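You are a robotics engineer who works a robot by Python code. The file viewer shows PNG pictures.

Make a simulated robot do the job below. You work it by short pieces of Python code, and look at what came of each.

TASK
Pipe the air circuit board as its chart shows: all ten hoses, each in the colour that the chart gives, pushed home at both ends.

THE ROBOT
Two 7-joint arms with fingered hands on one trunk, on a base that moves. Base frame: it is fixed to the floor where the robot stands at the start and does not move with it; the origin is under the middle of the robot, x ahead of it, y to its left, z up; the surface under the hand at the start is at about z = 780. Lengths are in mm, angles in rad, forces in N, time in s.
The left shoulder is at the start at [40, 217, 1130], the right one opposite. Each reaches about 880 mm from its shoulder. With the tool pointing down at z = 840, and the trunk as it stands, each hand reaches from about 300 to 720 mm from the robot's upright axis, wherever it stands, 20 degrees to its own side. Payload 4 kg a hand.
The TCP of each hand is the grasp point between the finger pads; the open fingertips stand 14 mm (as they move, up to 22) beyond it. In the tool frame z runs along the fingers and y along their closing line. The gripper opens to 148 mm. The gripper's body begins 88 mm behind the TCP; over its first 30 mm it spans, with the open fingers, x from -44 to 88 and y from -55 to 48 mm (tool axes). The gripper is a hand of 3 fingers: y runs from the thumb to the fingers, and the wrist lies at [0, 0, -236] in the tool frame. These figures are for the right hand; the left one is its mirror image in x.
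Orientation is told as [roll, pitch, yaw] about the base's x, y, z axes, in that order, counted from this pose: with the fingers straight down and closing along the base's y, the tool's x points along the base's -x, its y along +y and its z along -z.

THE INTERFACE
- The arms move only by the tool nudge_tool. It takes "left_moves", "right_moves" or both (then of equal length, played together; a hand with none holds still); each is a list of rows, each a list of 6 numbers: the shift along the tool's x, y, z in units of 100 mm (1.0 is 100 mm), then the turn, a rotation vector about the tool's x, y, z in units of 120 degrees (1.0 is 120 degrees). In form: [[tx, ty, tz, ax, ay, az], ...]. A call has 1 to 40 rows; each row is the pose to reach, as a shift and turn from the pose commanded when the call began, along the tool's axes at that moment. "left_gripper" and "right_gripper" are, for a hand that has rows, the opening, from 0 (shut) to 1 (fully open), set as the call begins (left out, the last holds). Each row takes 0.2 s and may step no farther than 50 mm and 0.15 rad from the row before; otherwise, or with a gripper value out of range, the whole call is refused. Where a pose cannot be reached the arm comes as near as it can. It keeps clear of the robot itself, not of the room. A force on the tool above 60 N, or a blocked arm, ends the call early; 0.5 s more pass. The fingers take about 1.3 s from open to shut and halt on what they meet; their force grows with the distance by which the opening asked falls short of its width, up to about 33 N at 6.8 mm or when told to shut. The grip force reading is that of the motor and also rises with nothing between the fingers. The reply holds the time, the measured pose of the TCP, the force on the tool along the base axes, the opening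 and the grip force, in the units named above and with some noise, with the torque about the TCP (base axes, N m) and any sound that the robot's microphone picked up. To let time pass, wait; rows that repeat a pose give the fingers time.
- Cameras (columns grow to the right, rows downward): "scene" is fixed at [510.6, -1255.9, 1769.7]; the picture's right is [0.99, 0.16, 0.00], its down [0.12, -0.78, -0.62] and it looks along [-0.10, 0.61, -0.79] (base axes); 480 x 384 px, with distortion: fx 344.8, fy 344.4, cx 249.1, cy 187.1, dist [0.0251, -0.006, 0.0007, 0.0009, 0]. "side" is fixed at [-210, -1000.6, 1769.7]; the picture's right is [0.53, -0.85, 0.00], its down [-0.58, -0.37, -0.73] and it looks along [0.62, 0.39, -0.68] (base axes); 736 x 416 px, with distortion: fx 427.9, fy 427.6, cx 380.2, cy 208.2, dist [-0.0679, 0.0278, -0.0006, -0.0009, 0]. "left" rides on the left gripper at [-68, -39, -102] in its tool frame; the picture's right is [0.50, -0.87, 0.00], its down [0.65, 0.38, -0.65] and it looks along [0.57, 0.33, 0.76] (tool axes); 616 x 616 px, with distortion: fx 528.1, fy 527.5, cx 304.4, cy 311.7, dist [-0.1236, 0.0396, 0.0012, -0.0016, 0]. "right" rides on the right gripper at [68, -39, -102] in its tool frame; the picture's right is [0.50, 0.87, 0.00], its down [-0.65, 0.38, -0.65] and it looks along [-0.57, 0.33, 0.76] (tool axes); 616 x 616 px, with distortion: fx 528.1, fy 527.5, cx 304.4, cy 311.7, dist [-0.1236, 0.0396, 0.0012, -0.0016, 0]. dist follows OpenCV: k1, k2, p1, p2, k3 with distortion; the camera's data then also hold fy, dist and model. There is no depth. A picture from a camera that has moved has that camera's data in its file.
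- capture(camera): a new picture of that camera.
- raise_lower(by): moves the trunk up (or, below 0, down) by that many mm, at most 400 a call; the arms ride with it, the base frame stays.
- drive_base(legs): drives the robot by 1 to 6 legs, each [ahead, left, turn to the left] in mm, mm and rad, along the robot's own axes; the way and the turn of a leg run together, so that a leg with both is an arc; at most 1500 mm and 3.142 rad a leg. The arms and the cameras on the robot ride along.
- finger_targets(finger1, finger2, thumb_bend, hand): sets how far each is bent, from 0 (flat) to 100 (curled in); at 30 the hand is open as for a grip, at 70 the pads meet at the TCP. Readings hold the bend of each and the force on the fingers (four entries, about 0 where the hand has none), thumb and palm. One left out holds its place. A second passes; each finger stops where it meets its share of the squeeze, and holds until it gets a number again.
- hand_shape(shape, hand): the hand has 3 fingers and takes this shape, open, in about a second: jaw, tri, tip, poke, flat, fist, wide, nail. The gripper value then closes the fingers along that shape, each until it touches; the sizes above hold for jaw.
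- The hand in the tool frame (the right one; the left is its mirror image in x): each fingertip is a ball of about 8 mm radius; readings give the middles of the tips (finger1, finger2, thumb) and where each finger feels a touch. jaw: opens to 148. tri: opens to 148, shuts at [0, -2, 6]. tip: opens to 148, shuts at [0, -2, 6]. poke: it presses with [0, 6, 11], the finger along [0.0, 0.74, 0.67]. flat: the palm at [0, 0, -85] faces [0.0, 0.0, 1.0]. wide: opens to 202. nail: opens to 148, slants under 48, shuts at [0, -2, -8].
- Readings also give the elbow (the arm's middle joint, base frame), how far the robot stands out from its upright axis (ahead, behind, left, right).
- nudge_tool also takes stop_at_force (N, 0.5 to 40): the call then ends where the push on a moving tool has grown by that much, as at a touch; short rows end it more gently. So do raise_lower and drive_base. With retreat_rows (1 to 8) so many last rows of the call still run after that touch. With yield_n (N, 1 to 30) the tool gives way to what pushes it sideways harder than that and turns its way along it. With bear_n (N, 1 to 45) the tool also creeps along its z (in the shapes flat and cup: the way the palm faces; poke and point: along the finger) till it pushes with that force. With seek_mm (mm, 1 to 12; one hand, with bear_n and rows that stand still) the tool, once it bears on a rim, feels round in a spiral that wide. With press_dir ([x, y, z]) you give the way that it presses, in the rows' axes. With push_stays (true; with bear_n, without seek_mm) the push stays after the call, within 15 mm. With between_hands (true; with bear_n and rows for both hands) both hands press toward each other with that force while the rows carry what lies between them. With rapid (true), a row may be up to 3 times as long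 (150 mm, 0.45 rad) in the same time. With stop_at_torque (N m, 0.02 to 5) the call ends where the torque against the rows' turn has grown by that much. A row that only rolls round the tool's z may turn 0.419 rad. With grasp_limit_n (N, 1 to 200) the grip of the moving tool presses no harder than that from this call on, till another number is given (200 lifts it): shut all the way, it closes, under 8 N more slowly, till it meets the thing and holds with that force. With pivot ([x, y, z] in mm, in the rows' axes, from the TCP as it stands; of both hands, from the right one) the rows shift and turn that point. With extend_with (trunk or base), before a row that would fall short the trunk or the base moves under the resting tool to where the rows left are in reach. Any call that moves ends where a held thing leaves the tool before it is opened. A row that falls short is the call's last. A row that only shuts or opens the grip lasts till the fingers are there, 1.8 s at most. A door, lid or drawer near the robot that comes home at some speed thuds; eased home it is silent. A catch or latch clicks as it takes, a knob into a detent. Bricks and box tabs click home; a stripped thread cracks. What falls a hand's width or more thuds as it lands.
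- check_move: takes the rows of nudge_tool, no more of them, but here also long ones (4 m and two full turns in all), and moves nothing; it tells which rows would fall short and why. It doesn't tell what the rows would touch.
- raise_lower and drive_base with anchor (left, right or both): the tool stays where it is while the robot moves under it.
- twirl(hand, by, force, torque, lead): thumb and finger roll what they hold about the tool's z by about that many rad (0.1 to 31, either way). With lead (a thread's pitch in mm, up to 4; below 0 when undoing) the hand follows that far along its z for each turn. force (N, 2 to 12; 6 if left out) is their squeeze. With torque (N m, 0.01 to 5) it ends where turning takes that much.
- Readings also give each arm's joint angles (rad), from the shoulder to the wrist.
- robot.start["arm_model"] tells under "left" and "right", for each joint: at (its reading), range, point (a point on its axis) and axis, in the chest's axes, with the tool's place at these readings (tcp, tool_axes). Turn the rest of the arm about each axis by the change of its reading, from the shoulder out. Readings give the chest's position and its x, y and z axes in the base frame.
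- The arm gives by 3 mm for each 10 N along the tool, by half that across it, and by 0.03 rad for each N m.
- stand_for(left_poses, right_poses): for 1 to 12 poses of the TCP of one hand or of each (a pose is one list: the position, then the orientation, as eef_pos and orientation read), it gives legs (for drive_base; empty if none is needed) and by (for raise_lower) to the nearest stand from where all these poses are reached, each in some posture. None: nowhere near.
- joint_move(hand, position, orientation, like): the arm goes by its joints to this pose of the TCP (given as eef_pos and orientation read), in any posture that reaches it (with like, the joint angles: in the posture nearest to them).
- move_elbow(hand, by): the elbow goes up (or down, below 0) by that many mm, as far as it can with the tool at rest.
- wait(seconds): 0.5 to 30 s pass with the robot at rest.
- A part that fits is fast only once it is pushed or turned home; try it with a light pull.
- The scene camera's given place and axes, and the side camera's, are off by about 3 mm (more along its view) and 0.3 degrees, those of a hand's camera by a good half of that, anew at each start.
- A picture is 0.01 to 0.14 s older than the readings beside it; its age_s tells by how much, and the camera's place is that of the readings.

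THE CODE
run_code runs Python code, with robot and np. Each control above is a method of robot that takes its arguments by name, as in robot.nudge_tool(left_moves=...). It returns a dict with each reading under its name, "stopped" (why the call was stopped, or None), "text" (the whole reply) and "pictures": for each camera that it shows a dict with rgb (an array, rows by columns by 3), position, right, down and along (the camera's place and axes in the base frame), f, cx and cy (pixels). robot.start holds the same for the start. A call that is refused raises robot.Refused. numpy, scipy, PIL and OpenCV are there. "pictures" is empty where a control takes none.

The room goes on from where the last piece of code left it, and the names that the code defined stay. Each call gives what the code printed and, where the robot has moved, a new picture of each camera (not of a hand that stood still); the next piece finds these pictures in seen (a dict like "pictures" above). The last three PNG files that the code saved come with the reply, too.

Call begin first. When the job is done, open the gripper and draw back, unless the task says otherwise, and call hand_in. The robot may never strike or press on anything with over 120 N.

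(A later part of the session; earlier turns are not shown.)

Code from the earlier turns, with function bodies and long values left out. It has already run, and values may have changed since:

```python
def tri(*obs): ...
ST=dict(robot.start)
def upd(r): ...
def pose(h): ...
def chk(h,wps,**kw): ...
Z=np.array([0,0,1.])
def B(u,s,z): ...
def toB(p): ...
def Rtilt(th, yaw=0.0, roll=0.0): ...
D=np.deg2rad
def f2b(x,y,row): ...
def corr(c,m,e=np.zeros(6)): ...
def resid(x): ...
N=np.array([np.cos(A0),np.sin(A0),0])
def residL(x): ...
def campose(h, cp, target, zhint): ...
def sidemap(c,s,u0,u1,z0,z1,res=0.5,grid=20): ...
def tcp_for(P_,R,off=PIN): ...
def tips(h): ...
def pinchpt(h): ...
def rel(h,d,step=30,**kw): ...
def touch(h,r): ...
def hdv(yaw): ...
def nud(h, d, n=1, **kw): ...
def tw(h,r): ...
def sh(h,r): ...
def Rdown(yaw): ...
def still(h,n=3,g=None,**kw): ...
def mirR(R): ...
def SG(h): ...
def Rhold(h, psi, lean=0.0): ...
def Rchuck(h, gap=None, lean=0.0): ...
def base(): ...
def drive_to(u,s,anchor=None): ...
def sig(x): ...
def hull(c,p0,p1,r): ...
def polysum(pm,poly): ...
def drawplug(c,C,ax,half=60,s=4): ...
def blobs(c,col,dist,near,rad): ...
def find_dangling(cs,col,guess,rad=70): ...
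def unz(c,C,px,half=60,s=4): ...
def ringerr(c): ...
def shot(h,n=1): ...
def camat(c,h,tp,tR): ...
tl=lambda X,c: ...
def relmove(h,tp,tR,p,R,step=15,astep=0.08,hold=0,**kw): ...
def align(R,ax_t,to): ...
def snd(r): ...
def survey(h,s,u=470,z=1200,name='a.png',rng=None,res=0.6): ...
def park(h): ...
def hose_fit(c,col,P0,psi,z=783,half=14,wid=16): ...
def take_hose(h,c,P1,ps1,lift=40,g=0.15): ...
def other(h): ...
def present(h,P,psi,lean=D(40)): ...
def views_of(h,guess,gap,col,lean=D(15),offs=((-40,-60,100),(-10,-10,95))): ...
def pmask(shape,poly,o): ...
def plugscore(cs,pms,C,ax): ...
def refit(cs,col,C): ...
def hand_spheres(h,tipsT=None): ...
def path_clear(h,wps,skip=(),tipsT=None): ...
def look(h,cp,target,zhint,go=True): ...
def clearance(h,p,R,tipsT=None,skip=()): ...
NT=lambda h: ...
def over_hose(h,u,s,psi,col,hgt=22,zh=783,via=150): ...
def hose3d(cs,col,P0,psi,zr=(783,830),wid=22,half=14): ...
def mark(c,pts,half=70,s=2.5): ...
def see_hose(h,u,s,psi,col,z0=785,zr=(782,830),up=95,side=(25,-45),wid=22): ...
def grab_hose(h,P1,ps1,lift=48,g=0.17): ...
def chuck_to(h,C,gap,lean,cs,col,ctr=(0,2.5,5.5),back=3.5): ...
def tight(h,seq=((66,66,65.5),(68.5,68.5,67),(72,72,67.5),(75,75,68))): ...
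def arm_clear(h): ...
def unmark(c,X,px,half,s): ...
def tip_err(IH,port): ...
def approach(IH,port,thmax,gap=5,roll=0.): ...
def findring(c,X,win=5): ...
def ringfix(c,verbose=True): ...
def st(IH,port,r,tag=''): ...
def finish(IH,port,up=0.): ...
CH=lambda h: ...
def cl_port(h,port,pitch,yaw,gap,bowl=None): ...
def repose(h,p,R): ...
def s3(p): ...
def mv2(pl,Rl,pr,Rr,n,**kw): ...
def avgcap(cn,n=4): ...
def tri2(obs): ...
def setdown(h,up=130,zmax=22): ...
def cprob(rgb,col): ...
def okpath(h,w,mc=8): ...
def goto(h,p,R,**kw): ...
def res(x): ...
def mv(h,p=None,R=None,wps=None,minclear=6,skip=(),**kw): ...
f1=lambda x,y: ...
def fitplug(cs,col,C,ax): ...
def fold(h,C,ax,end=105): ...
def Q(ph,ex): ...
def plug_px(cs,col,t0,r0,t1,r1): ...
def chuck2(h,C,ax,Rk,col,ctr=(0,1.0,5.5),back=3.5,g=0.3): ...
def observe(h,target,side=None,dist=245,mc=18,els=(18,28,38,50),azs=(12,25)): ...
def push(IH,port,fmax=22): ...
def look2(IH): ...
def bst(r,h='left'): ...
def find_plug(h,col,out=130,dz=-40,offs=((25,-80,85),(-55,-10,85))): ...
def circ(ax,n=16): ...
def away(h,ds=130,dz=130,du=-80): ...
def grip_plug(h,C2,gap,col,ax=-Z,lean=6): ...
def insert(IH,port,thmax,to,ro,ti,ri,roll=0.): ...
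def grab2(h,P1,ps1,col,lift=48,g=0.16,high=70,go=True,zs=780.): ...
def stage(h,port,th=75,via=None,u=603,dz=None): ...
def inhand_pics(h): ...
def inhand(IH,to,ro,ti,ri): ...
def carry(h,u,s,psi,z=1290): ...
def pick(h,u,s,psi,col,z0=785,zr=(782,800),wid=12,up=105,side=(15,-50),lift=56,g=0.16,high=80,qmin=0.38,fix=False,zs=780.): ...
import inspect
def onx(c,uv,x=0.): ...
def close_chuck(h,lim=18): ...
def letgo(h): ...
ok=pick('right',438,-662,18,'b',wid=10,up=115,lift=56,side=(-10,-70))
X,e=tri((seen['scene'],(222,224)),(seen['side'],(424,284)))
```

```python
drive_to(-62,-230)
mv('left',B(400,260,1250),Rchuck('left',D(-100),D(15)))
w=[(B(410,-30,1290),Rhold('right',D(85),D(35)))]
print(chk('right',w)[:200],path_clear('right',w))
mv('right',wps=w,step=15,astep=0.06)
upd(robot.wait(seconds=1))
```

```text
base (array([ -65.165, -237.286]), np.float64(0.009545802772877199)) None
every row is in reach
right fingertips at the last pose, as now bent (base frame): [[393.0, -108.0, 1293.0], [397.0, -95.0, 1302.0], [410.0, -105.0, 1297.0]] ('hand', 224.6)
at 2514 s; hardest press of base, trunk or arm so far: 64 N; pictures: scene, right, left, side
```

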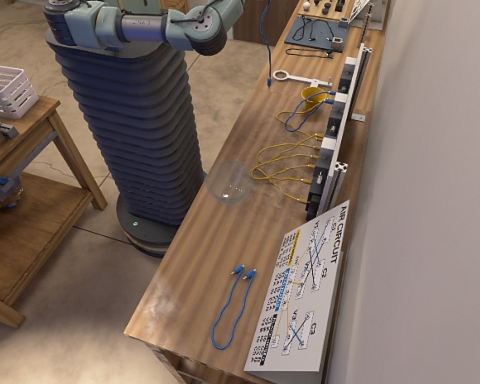

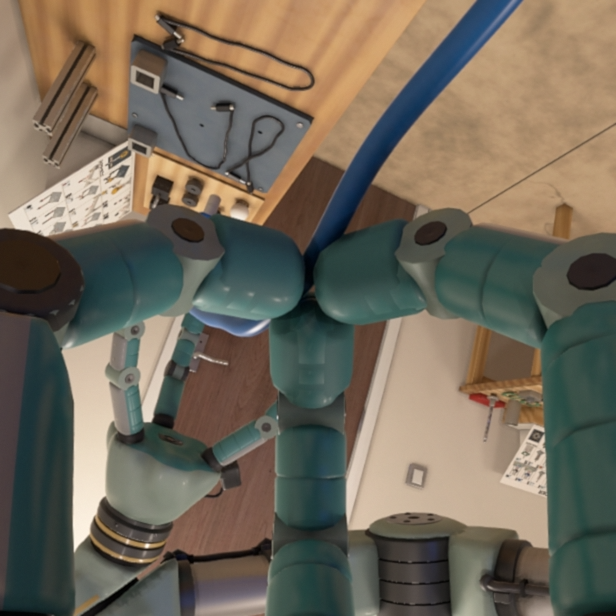

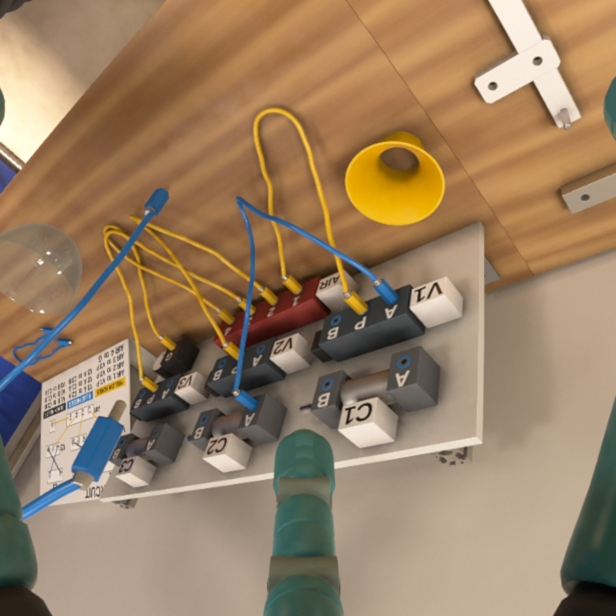

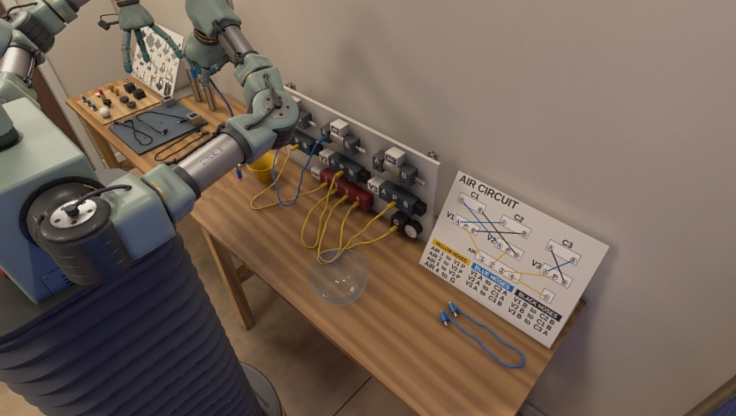

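```python
X,e=tri((seen['scene'],(270,86)),(shot('left'),(163,191)));print(toB(X),e)
upd(robot.raise_lower(by=float(1200-ST['chest position'][2])))
print(toB(pose('right')[0]))
Xb=toB(X);du=400-Xb[0]
mv('right',B(410+du,-20,1290-(Xb[2]-785)),Rhold('right',D(85),D(35)),step=12)
mv('left',B(430,170,1110),Rchuck('left',D(-100),D(15)))
present('right',B(440,-215,990),D(85))
upd(robot.wait(seconds=1))
```

```text
[426.339 -44.329 950.213] [0.33, 0.33]
[ 412.292  -31.893 1164.8  ]
at 2527 s; hardest press of base, trunk or arm so far: 64 N; pictures: scene, right, left, side
```

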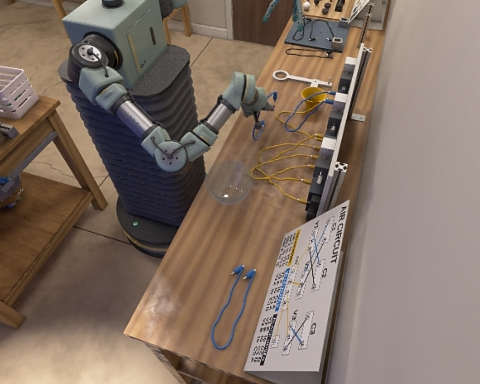

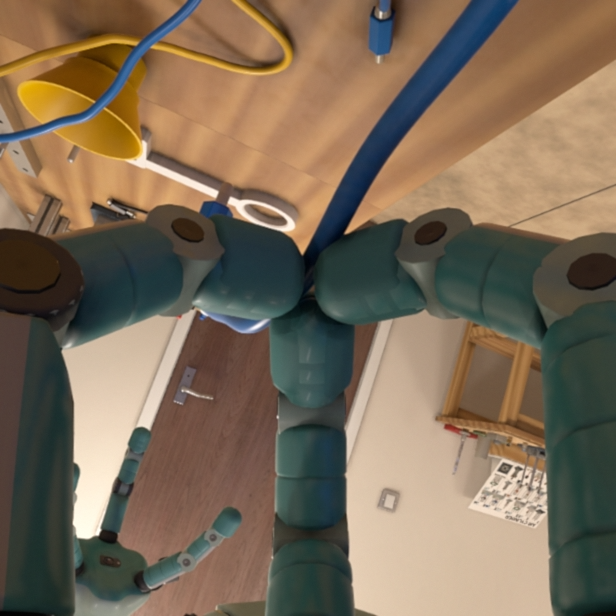

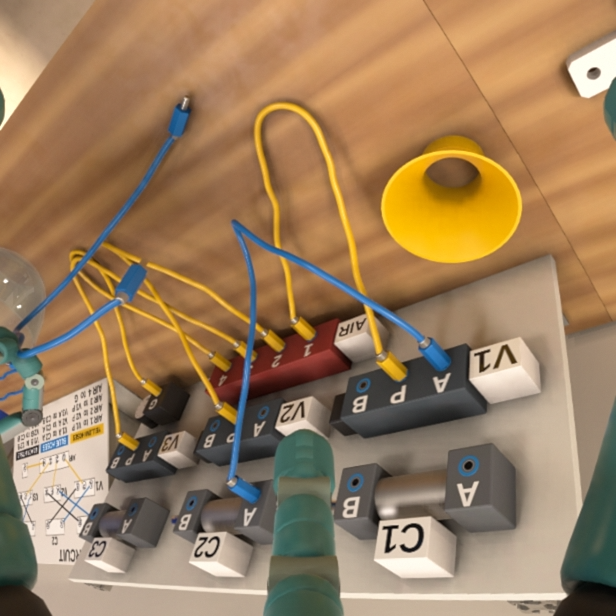

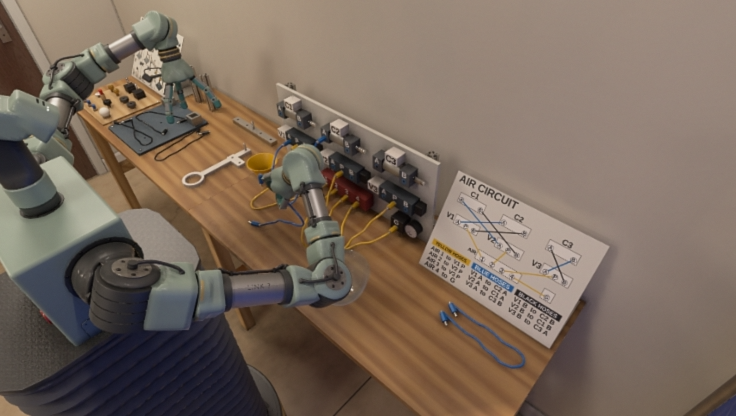

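```python
cs,C,C2,ax,gap=find_plug('left','b',out=130,dz=-50)
```

```text
plug [464.6 -90.9 951. ] q 0.75
free fit [464.5 -90.9 951.7] [ 0.038 -0.057 -0.998] 0.77 gap -100 out 127
at 2533 s; hardest press of base, trunk or arm so far: 64 N; pictures: scene, left, side, a.png
```

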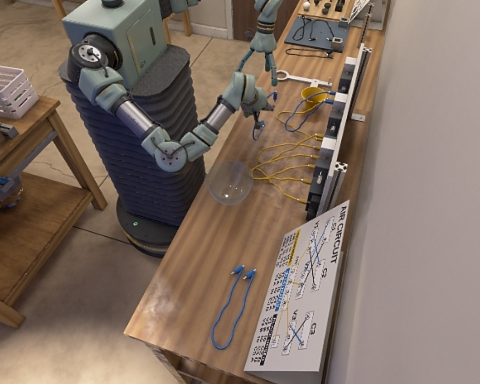

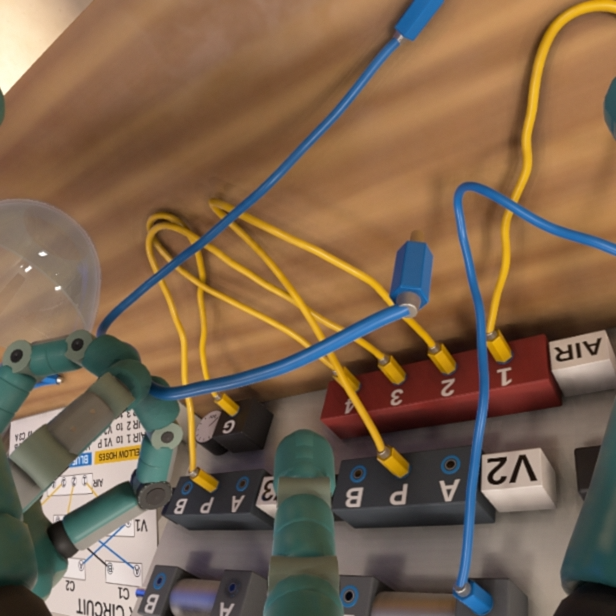

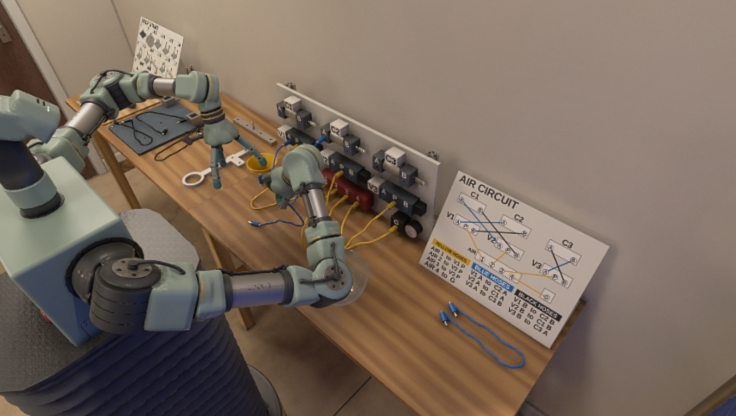

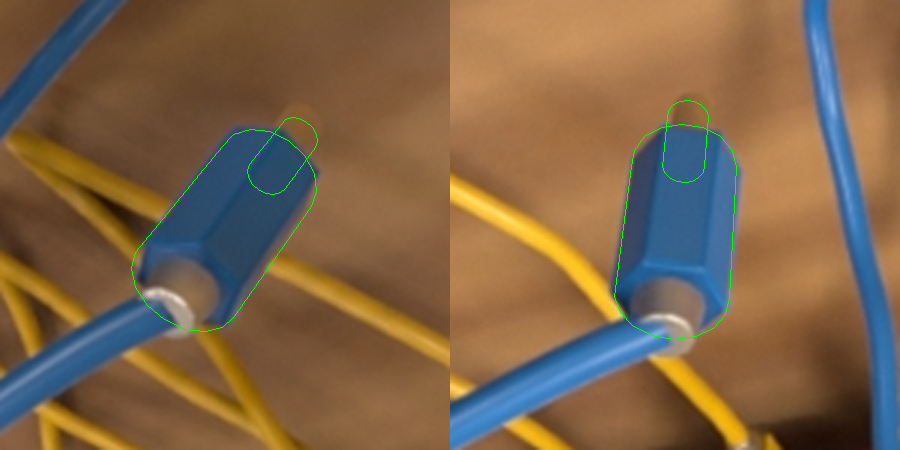

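```python
ok=grip_plug('left',C2,gap,'b',lean=6);print(ok)
assert ok
mv('right',B(430,-470,1110),Rhold('right',D(85),D(20)))
p,R=pose('left');mv('left',B(470,-150,1000),R)
stage('left','V2A',th=75,via=-185)
observe('right',pose('left')[0]+10*N,els=(24,34,45))
IH=inhand_pics('left')
```

```text
near shift [-0.7  0.2] 0.76
4 [3.5, 3.5, 0.0, 0.0, 3.3, 0.1] 10.9
[15.8, 15.7, 0.0, 0.0, 15.9, 0.0] [[-10.4, 6.4, 5.5], [10.0, 4.9, 6.0], [0.2, -11.6, 5.1]] 10.2
held 10.2 [15.9, 15.5, 0.0, 0.1, 15.9, 0.0]
True
wrist [ 374. -172. 1001.] elbow [ 286.   94. 1034.] {'table': 176, 'funnel': 231, 'bowl': 206, 'post1': 662, 'post2': 778, 'sock1': 558, 'sock2': 765} [1.11, 0.386, -1.545, 1.756, 0.284, -1.621, -1.073]
observer el 24 az 12 [ 589. -280.  980.]
wrist [ 569. -376. 1196.] elbow [ 334. -522. 1134.] {'table': 299, 'funnel': 493, 'bowl': 206, 'post1': 1024, 'post2': 1160, 'sock1': 977, 'sock2': 1207} [1.37, 0.274, -1.054, 1.045, 2.002, -1.829, -1.133]
at 2567 s; hardest press of base, trunk or arm so far: 64 N; pictures: scene, right, left, side, c.png, b.png, a.png
```

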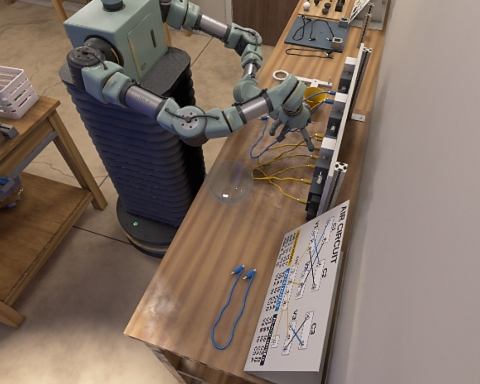

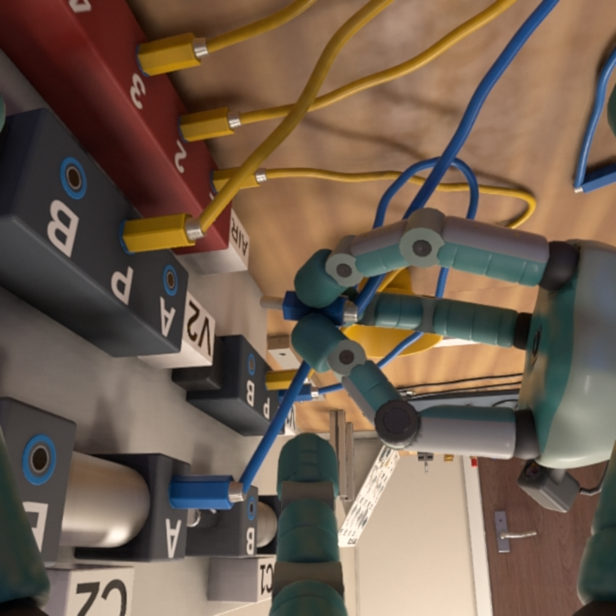

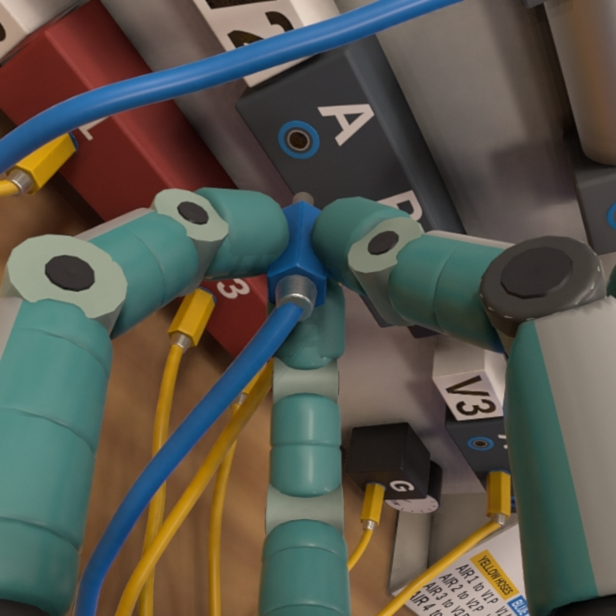

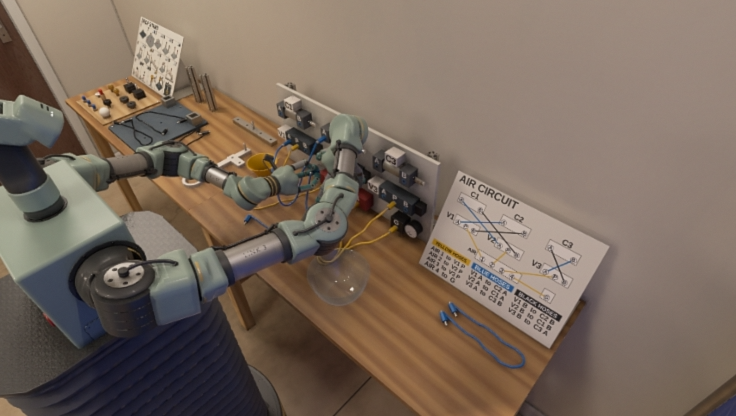

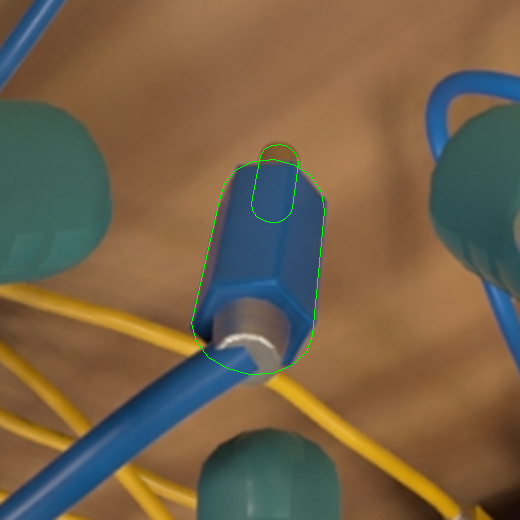

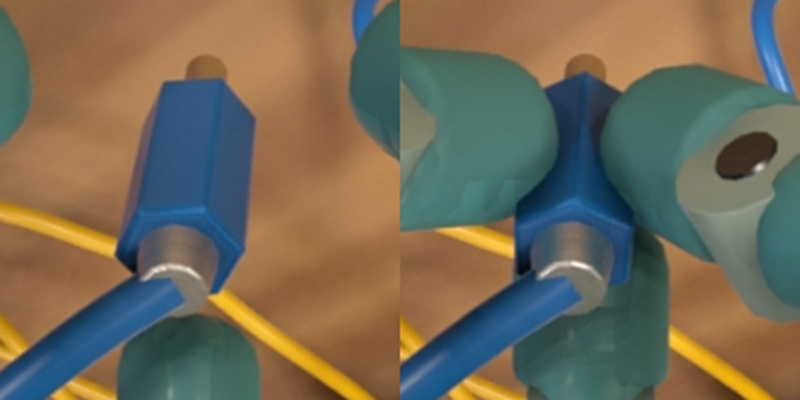

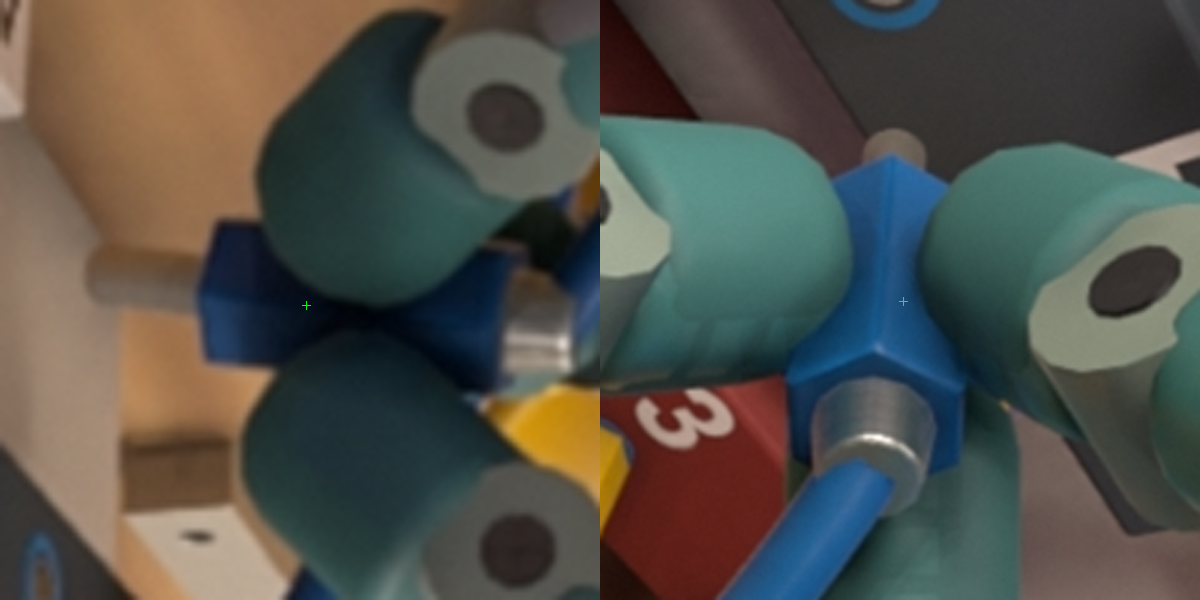

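```python
ok=insert(IH,'V2A',88,(90,274),(576,328),(893,152),(868,476));print(ok)
```

```text
right ['C1B', 'C2B', 'V2A', 'V2B'] shift [ 0.8  0.2 -0.2] rms 0.25
  left ['V2A', 'V3A'] shift [ 0.8 -1.2 -0.9] rms 0.38
tip [-2.6 -0.5 34.5] rear [ -2.5   1.6 -12.4] len 47.0 err 0.12 0.05 ax [-0.002 -0.044  0.999]
plug pitch down 0.0 clear ('plugs', 13.3) ('plugs', 4.5)
  left ['V2A', 'V2B', 'V3A'] shift [ 1.  -2.  -1.5] rms 0.26
tip-port [-4.3 -2.   0.4]
  left ['V2B', 'V3A'] shift [ 1.1 -0.6  0.6] rms 0.52
tip-port [-4.5  1.1 -0.1]
wrist [ 408. -172.  926.] elbow [ 284.   69. 1016.] {'table': 101, 'funnel': 204, 'bowl': 175, 'post1': 683, 'post2': 800, 'sock1': 574, 'sock2': 784} [1.066, 0.305, -1.637, 1.45, -0.103, -1.442, -0.899]
enter [1.4 0.9 0.5] F [-1.3  0.3 -1.6] ff [16.5, 15.9, 15.7]  
push [3.5 1.6 1.1] F [-3.3  0.8 -1.3] ff [16.9, 15.9, 15.9]  
push [3.8 2.  1.5] F [-3.9  0.5 -1.3] ff [17.1, 15.8, 16.2]  
push [ 5.9  1.4 -0.1] F [-3.1  0.2  0. ] ff [17.4, 16.4, 16.6]  
push [7.5 1.2 0.8] F [-6.4 -0.1 -0.5] ff [18.2, 17.5, 17.3]  
push [8.4 2.6 2.5] F [-7.8  0.1  0. ] ff [18.6, 17.9, 17.7]  
push [ 9.3  1.7 -0.4] F [-8.9  0.7  0.3] ff [19.3, 17.7, 18.1]  
push [ 9.1  0.8 -0.1] F [-12.4   0.3  -0.8] ff [19.7, 17.5, 18.1]  
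push [11.9  2.2 -0.6] F [-8.3  0.4  0.4] ff [19.1, 17.4, 18.1] snap 
unload [12.   2.1 -0.5] F [-1.8  0.1 -1.9] ff [17.8, 17.1, 16.6]  
pull [12.2  1.3  0.9] F [ 7.6  0.1 -2.4] ff [15.3, 15.9, 14.0]  
HELD

True
at 2589 s; hardest press of base, trunk or arm so far: 64 N; pictures: scene, right, left, side, a.png
```

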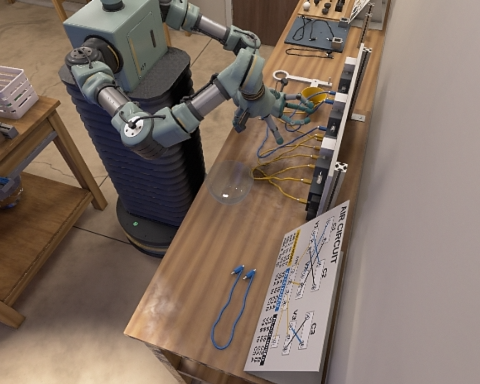

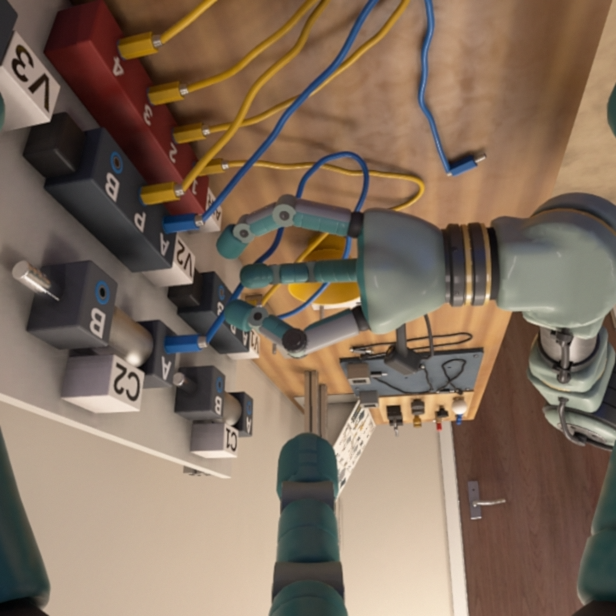

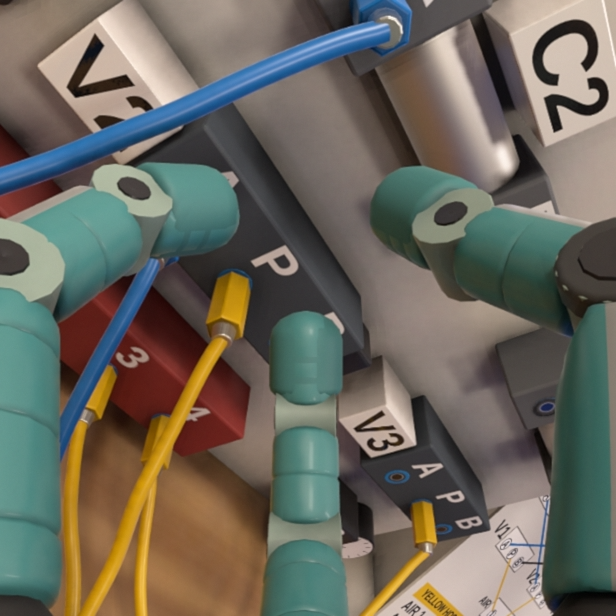

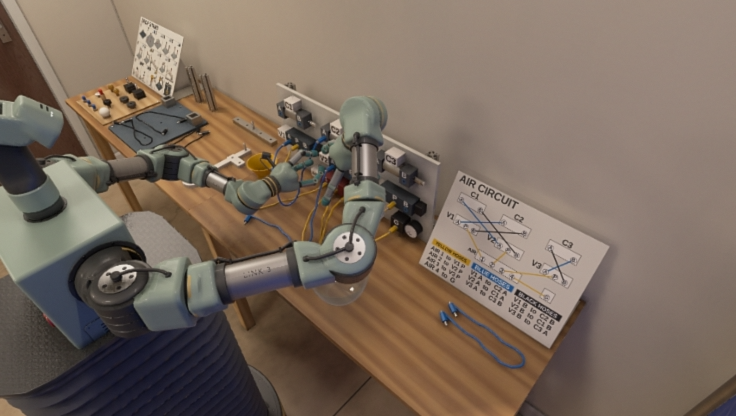

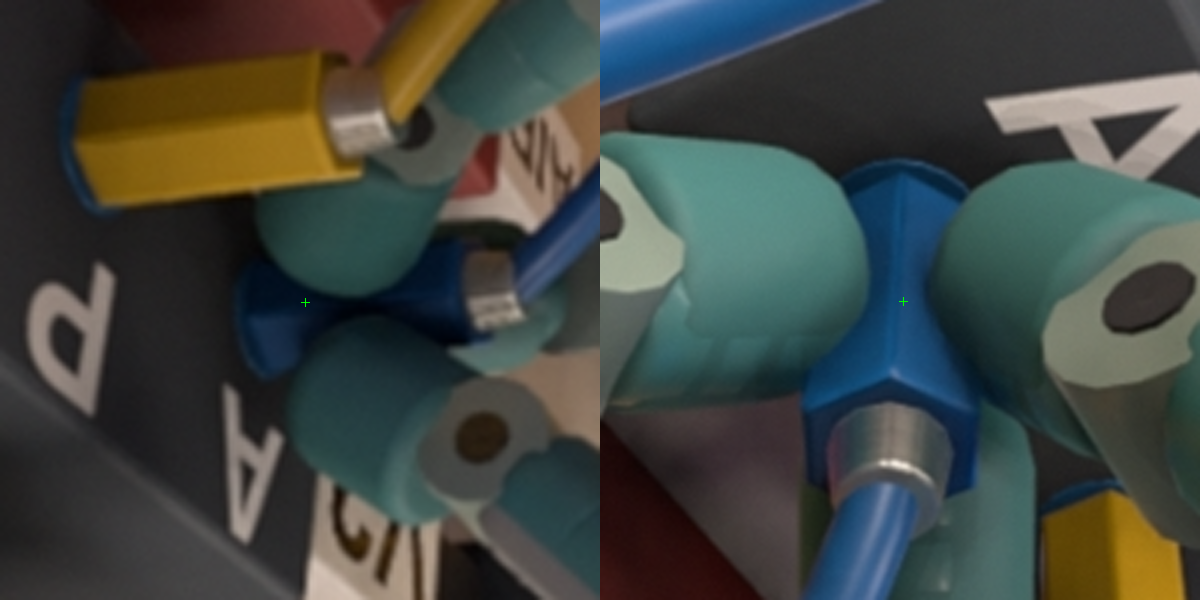

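```python
p,R=pose('left');mv('left',p-70*N+20*Z,R)
mv('left',B(490,-130,1090),Rtilt(D(45)))
c=survey('left',-80,u=470,z=1230,rng=(-400,200),res=0.6)
```

```text
at 2597 s; hardest press of base, trunk or arm so far: 64 N; pictures: scene, left, side, a.png
```

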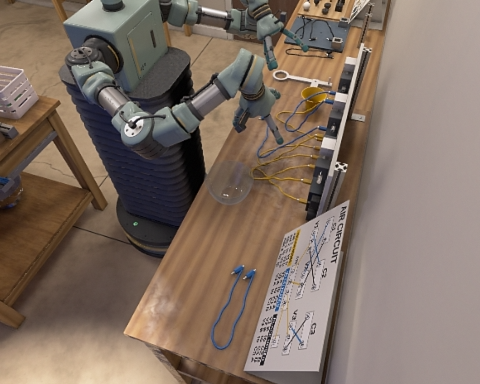

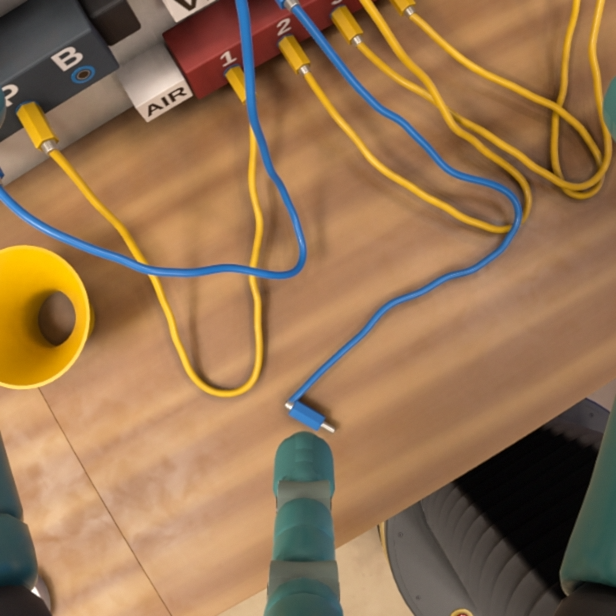

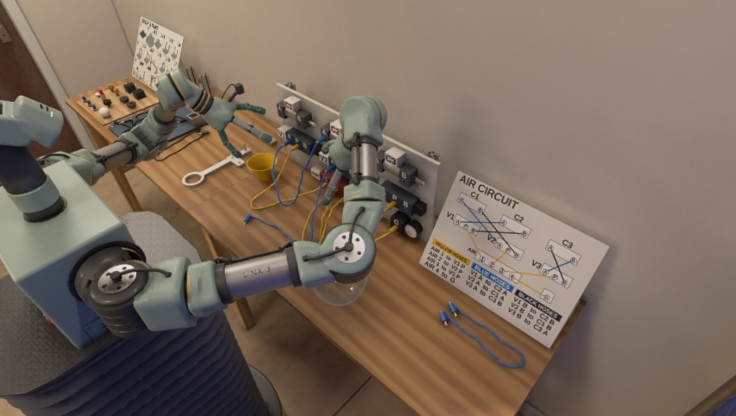

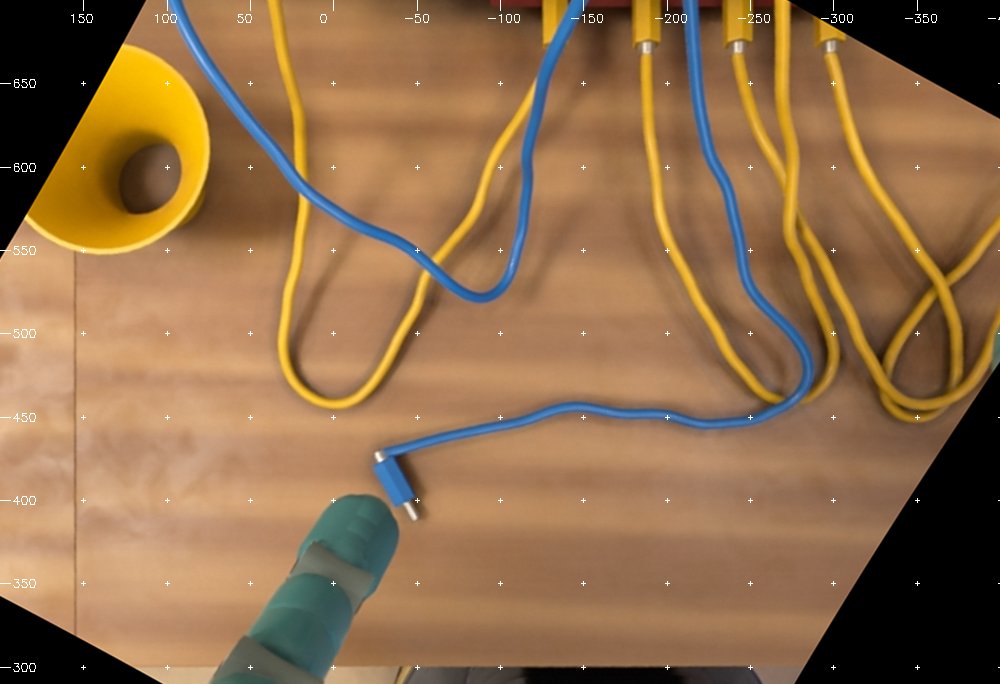

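```python
goto('left',B(430,170,1120),Rchuck('left',D(-100),D(15)))
ok=pick('right',454,-168,86,'b',z0=786,zr=(782,805),wid=10,up=115,lift=56);print(ok)
assert ok
p,R=pose('right');mv('right',p+70*Z,R,step=12)
present('right',B(460,-140,1000),D(85))
drive_to(-62,-110,anchor='right')
upd(robot.wait(seconds=0.5))
cs,C,C2,ax,gap=find_plug('left','b',out=130,dz=-50)
```

```text
hose [ 453.5 -168.   787.6] psi 83 pitch 0 q 0.57
fine [-0.4  0.  -0. ] 0.85 
shut w 5.0 [72.0, 73.0, 62.0] z 779.6
lifted w 4.9 [72.0, 73.0, 62.0] None [] HELD
True
base (array([ -59.526, -107.962]), np.float64(0.008545802772877198)) None
plug [478.8 -10.8 956.3] q 0.7
free fit [478.9 -10.8 957. ] [ 0.059 -0.048 -0.997] 0.73 gap -98 out 131
at 2641 s; hardest press of base, trunk or arm so far: 64 N; pictures: scene, right, left, side, b.png, a.png
```

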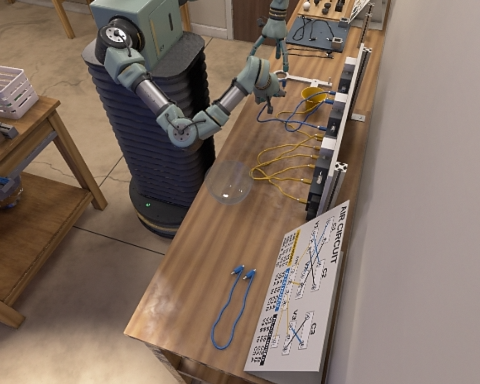

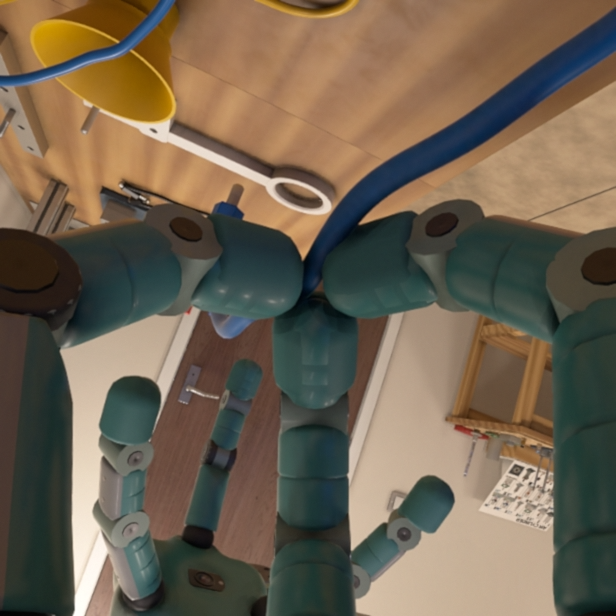

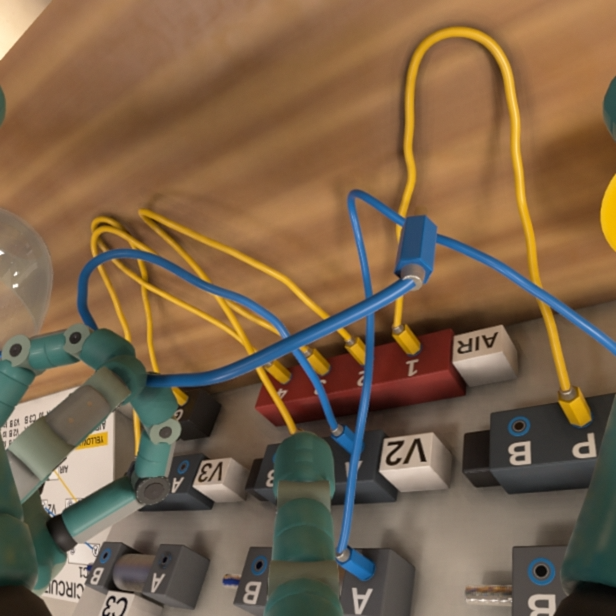

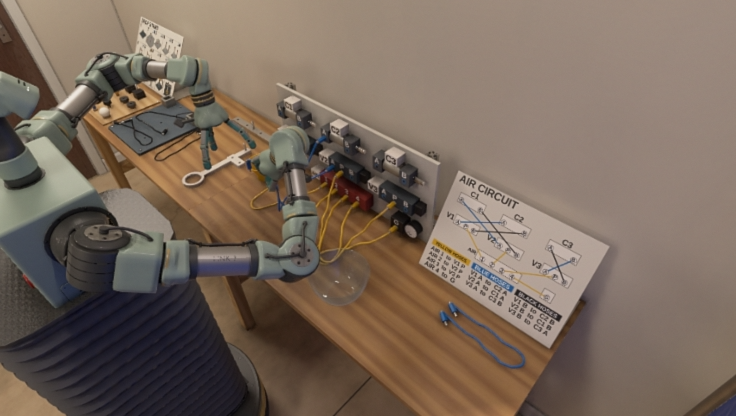

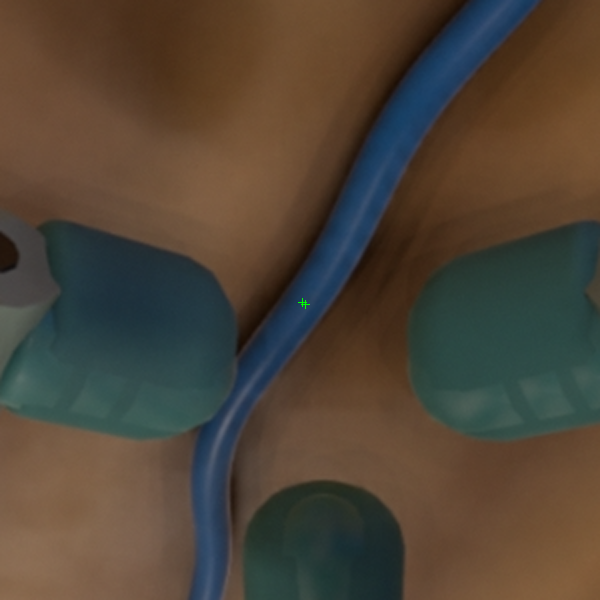

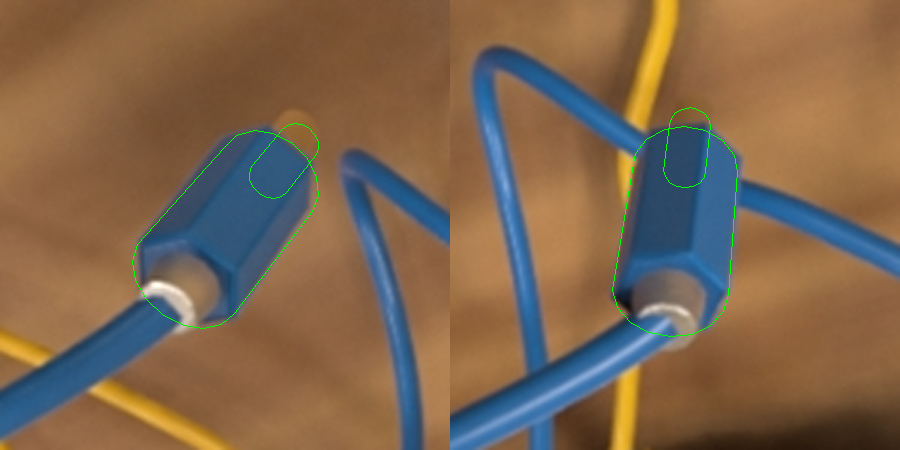

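```python
ok=grip_plug('left',C2,gap,'b',lean=6);print(ok)
assert ok
mv('right',B(430,-350,1130),Rhold('right',D(85),D(20)))
p,R=pose('left');mv('left',B(490,0,1030),R)
drive_to(-62,-20,anchor='left')
stage('left','C1A',th=75)
observe('right',pose('left')[0]+10*N,els=(24,34,45))
IH=inhand_pics('left')
```

```text
near shift [-0.6 -0.8] 0.67
4 [3.2, 3.6, 0.0, 0.1, 3.5, 0.1] 9.6
[15.0, 14.8, 0.0, 0.0, 14.8, 0.0] [[-13.1, 7.5, 5.1], [9.7, 4.7, 5.1], [0.4, -8.6, 5.3]] 9.9
held 9.9 [15.1, 14.9, 0.0, 0.0, 15.1, 0.1]
True
base (array([-60.241, -19.861]), np.float64(0.005545802772877195)) None
wrist [ 375.   75. 1103.] elbow [ 293.  341. 1074.] {'table': 239, 'funnel': 243, 'bowl': 471, 'post1': 485, 'post2': 580, 'sock1': 400, 'sock2': 566} [1.178, 0.476, -1.353, 1.927, 0.496, -1.721, -1.239]
observer el 24 az 12 [ 590.  -31. 1082.]
wrist [ 571. -130. 1295.] elbow [ 346. -275. 1207.] {'table': 372, 'funnel': 419, 'bowl': 301, 'post1': 817, 'post2': 947, 'sock1': 801, 'sock2': 1013} [1.56, 0.188, -1.098, 0.934, 2.154, -1.925, -1.047]
at 2679 s; hardest press of base, trunk or arm so far: 64 N; pictures: scene, right, left, side, c.png, b.png, a.png
```

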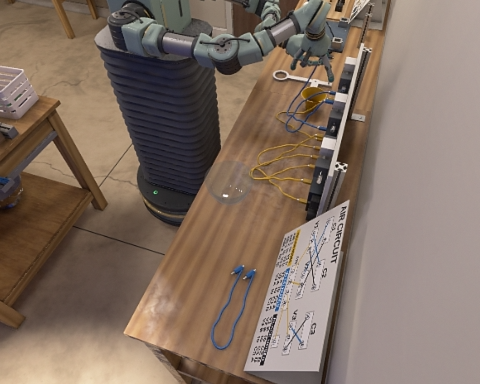

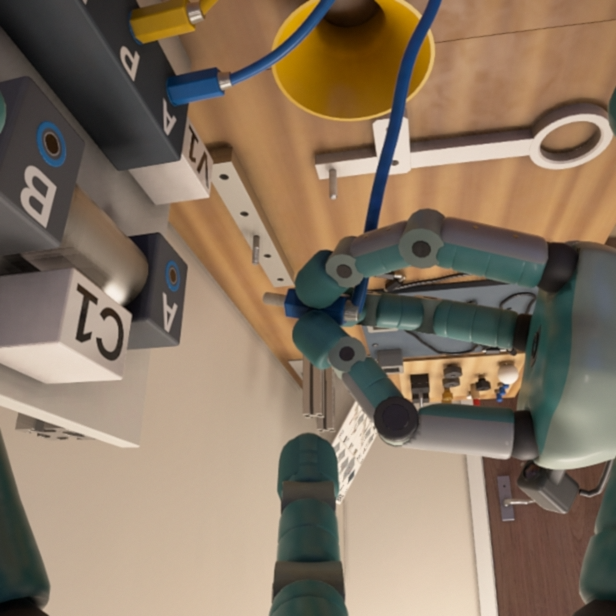

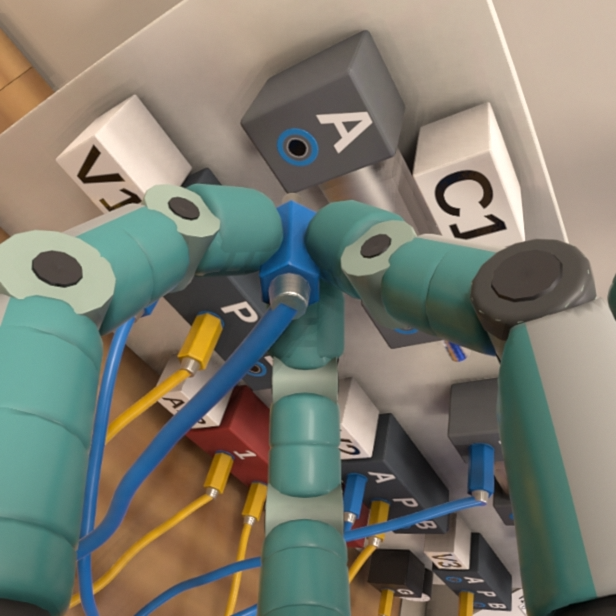

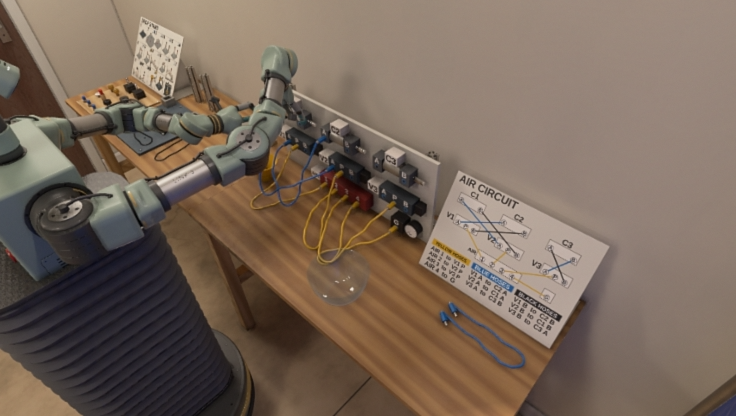

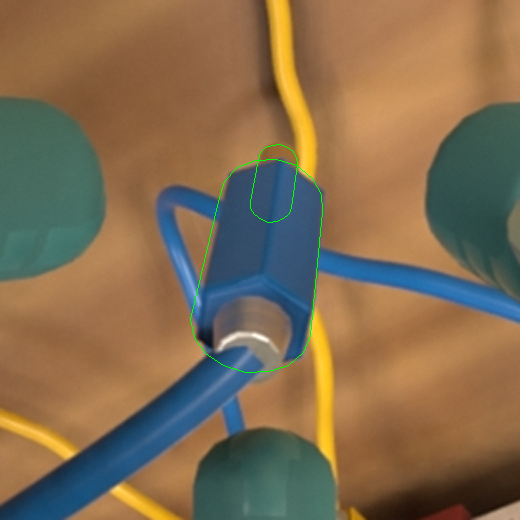

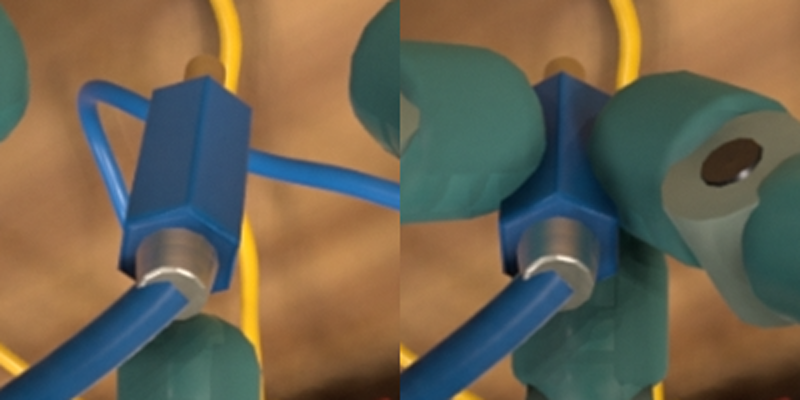

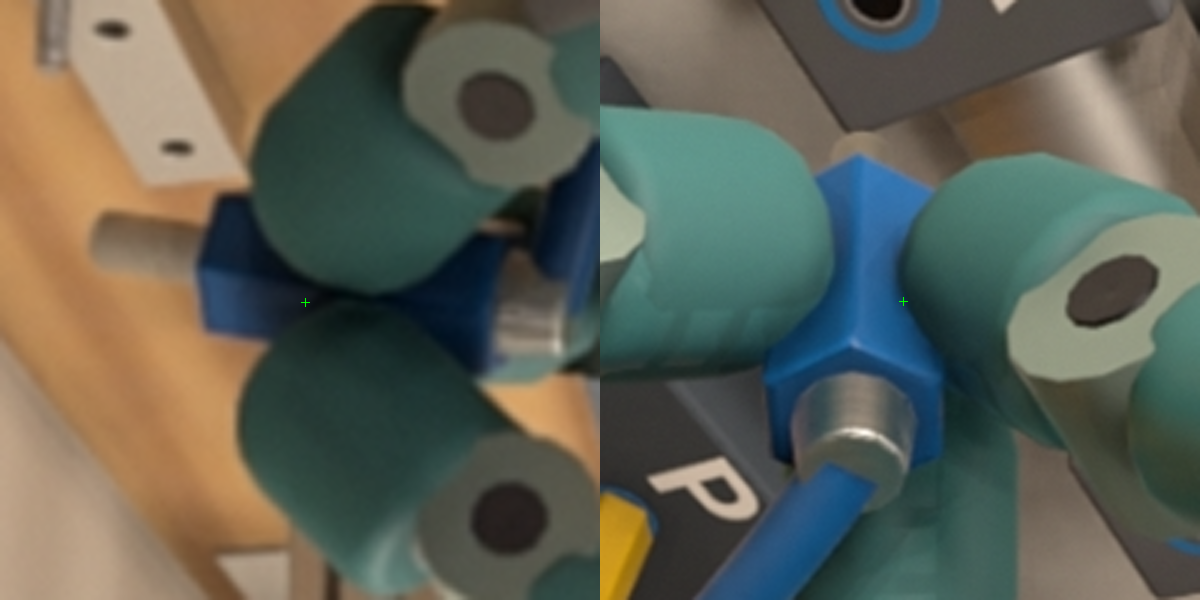

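```python
ok=insert(IH,'C1A',88,(94,240),(570,310),(860,154),(853,470));print(ok)
```

```text
right ['C1A', 'C1B'] shift [-0.1  0.9  1.4] rms 0.17
  left ['C1A'] shift [-0.1  0.3 -0.4] rms 0.07
tip [-3.6  2.5 35.3] rear [ -3.1   2.6 -12. ] len 47.3 err 0.22 0.18 ax [-0.01  -0.002  1.   ]
plug pitch down 1.9 clear ('board', 24.2) ('board', 7.2)
  left ['C1A', 'C1B', 'V1B'] shift [ 1.  -0.  -0.2] rms 0.34
tip-port [-4.7 -1.9  0.3]
  left ['C1B', 'V1B'] shift [ 0.4  0.1 -0.2] rms 0.42
tip-port [-4.9 -0.1  0.6]
wrist [ 408.   79. 1027.] elbow [ 286.  330. 1054.] {'table': 202, 'funnel': 162, 'bowl': 444, 'post1': 494, 'post2': 590, 'sock1': 400, 'sock2': 571} [1.127, 0.445, -1.47, 1.705, 0.026, -1.452, -1.117]
enter [2.2 0.6 1. ] F [-1.5  0.6 -1. ] ff [15.4, 15.5, 14.9]  
level [2.7 0.6 0.8] F [-2.4 -0.5  0. ] ff [15.4, 15.7, 15.1]  
level [ 4.5 -0.1  0.6] F [-4.2  0.3  0.3] ff [15.8, 15.5, 15.6]  
push [ 6.6 -1.  -0.2] F [-5.2  0.1  0.4] ff [15.8, 15.4, 16.0]  
push [ 6.  -0.4  0.9] F [-6.   0.2  1.1] ff [16.2, 15.6, 16.3]  
push [ 7.4 -1.4 -0.5] F [-7.6 -0.5  0.4] ff [16.2, 16.0, 16.7]  
push [ 8.1 -1.3  0. ] F [-8.7  1.   1.1] ff [17.0, 16.3, 16.9]  
push [ 9.4 -0.9  0.3] F [-10.9   0.7  -0.5] ff [17.6, 16.8, 17.2]  
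push [12.2 -0.3 -0.9] F [-10.5   0.8  -0.3] ff [17.4, 17.0, 17.4] snap 
unload [12.7 -1.1  0.1] F [-1.   1.8 -1. ] ff [17.1, 16.1, 15.9]  
pull [12.3 -1.1  0.1] F [ 5.3  0.7 -1.1] ff [16.3, 15.5, 15.5]  
HELD

True
at 2699 s; hardest press of base, trunk or arm so far: 64 N; pictures: scene, right, left, side, a.png
```

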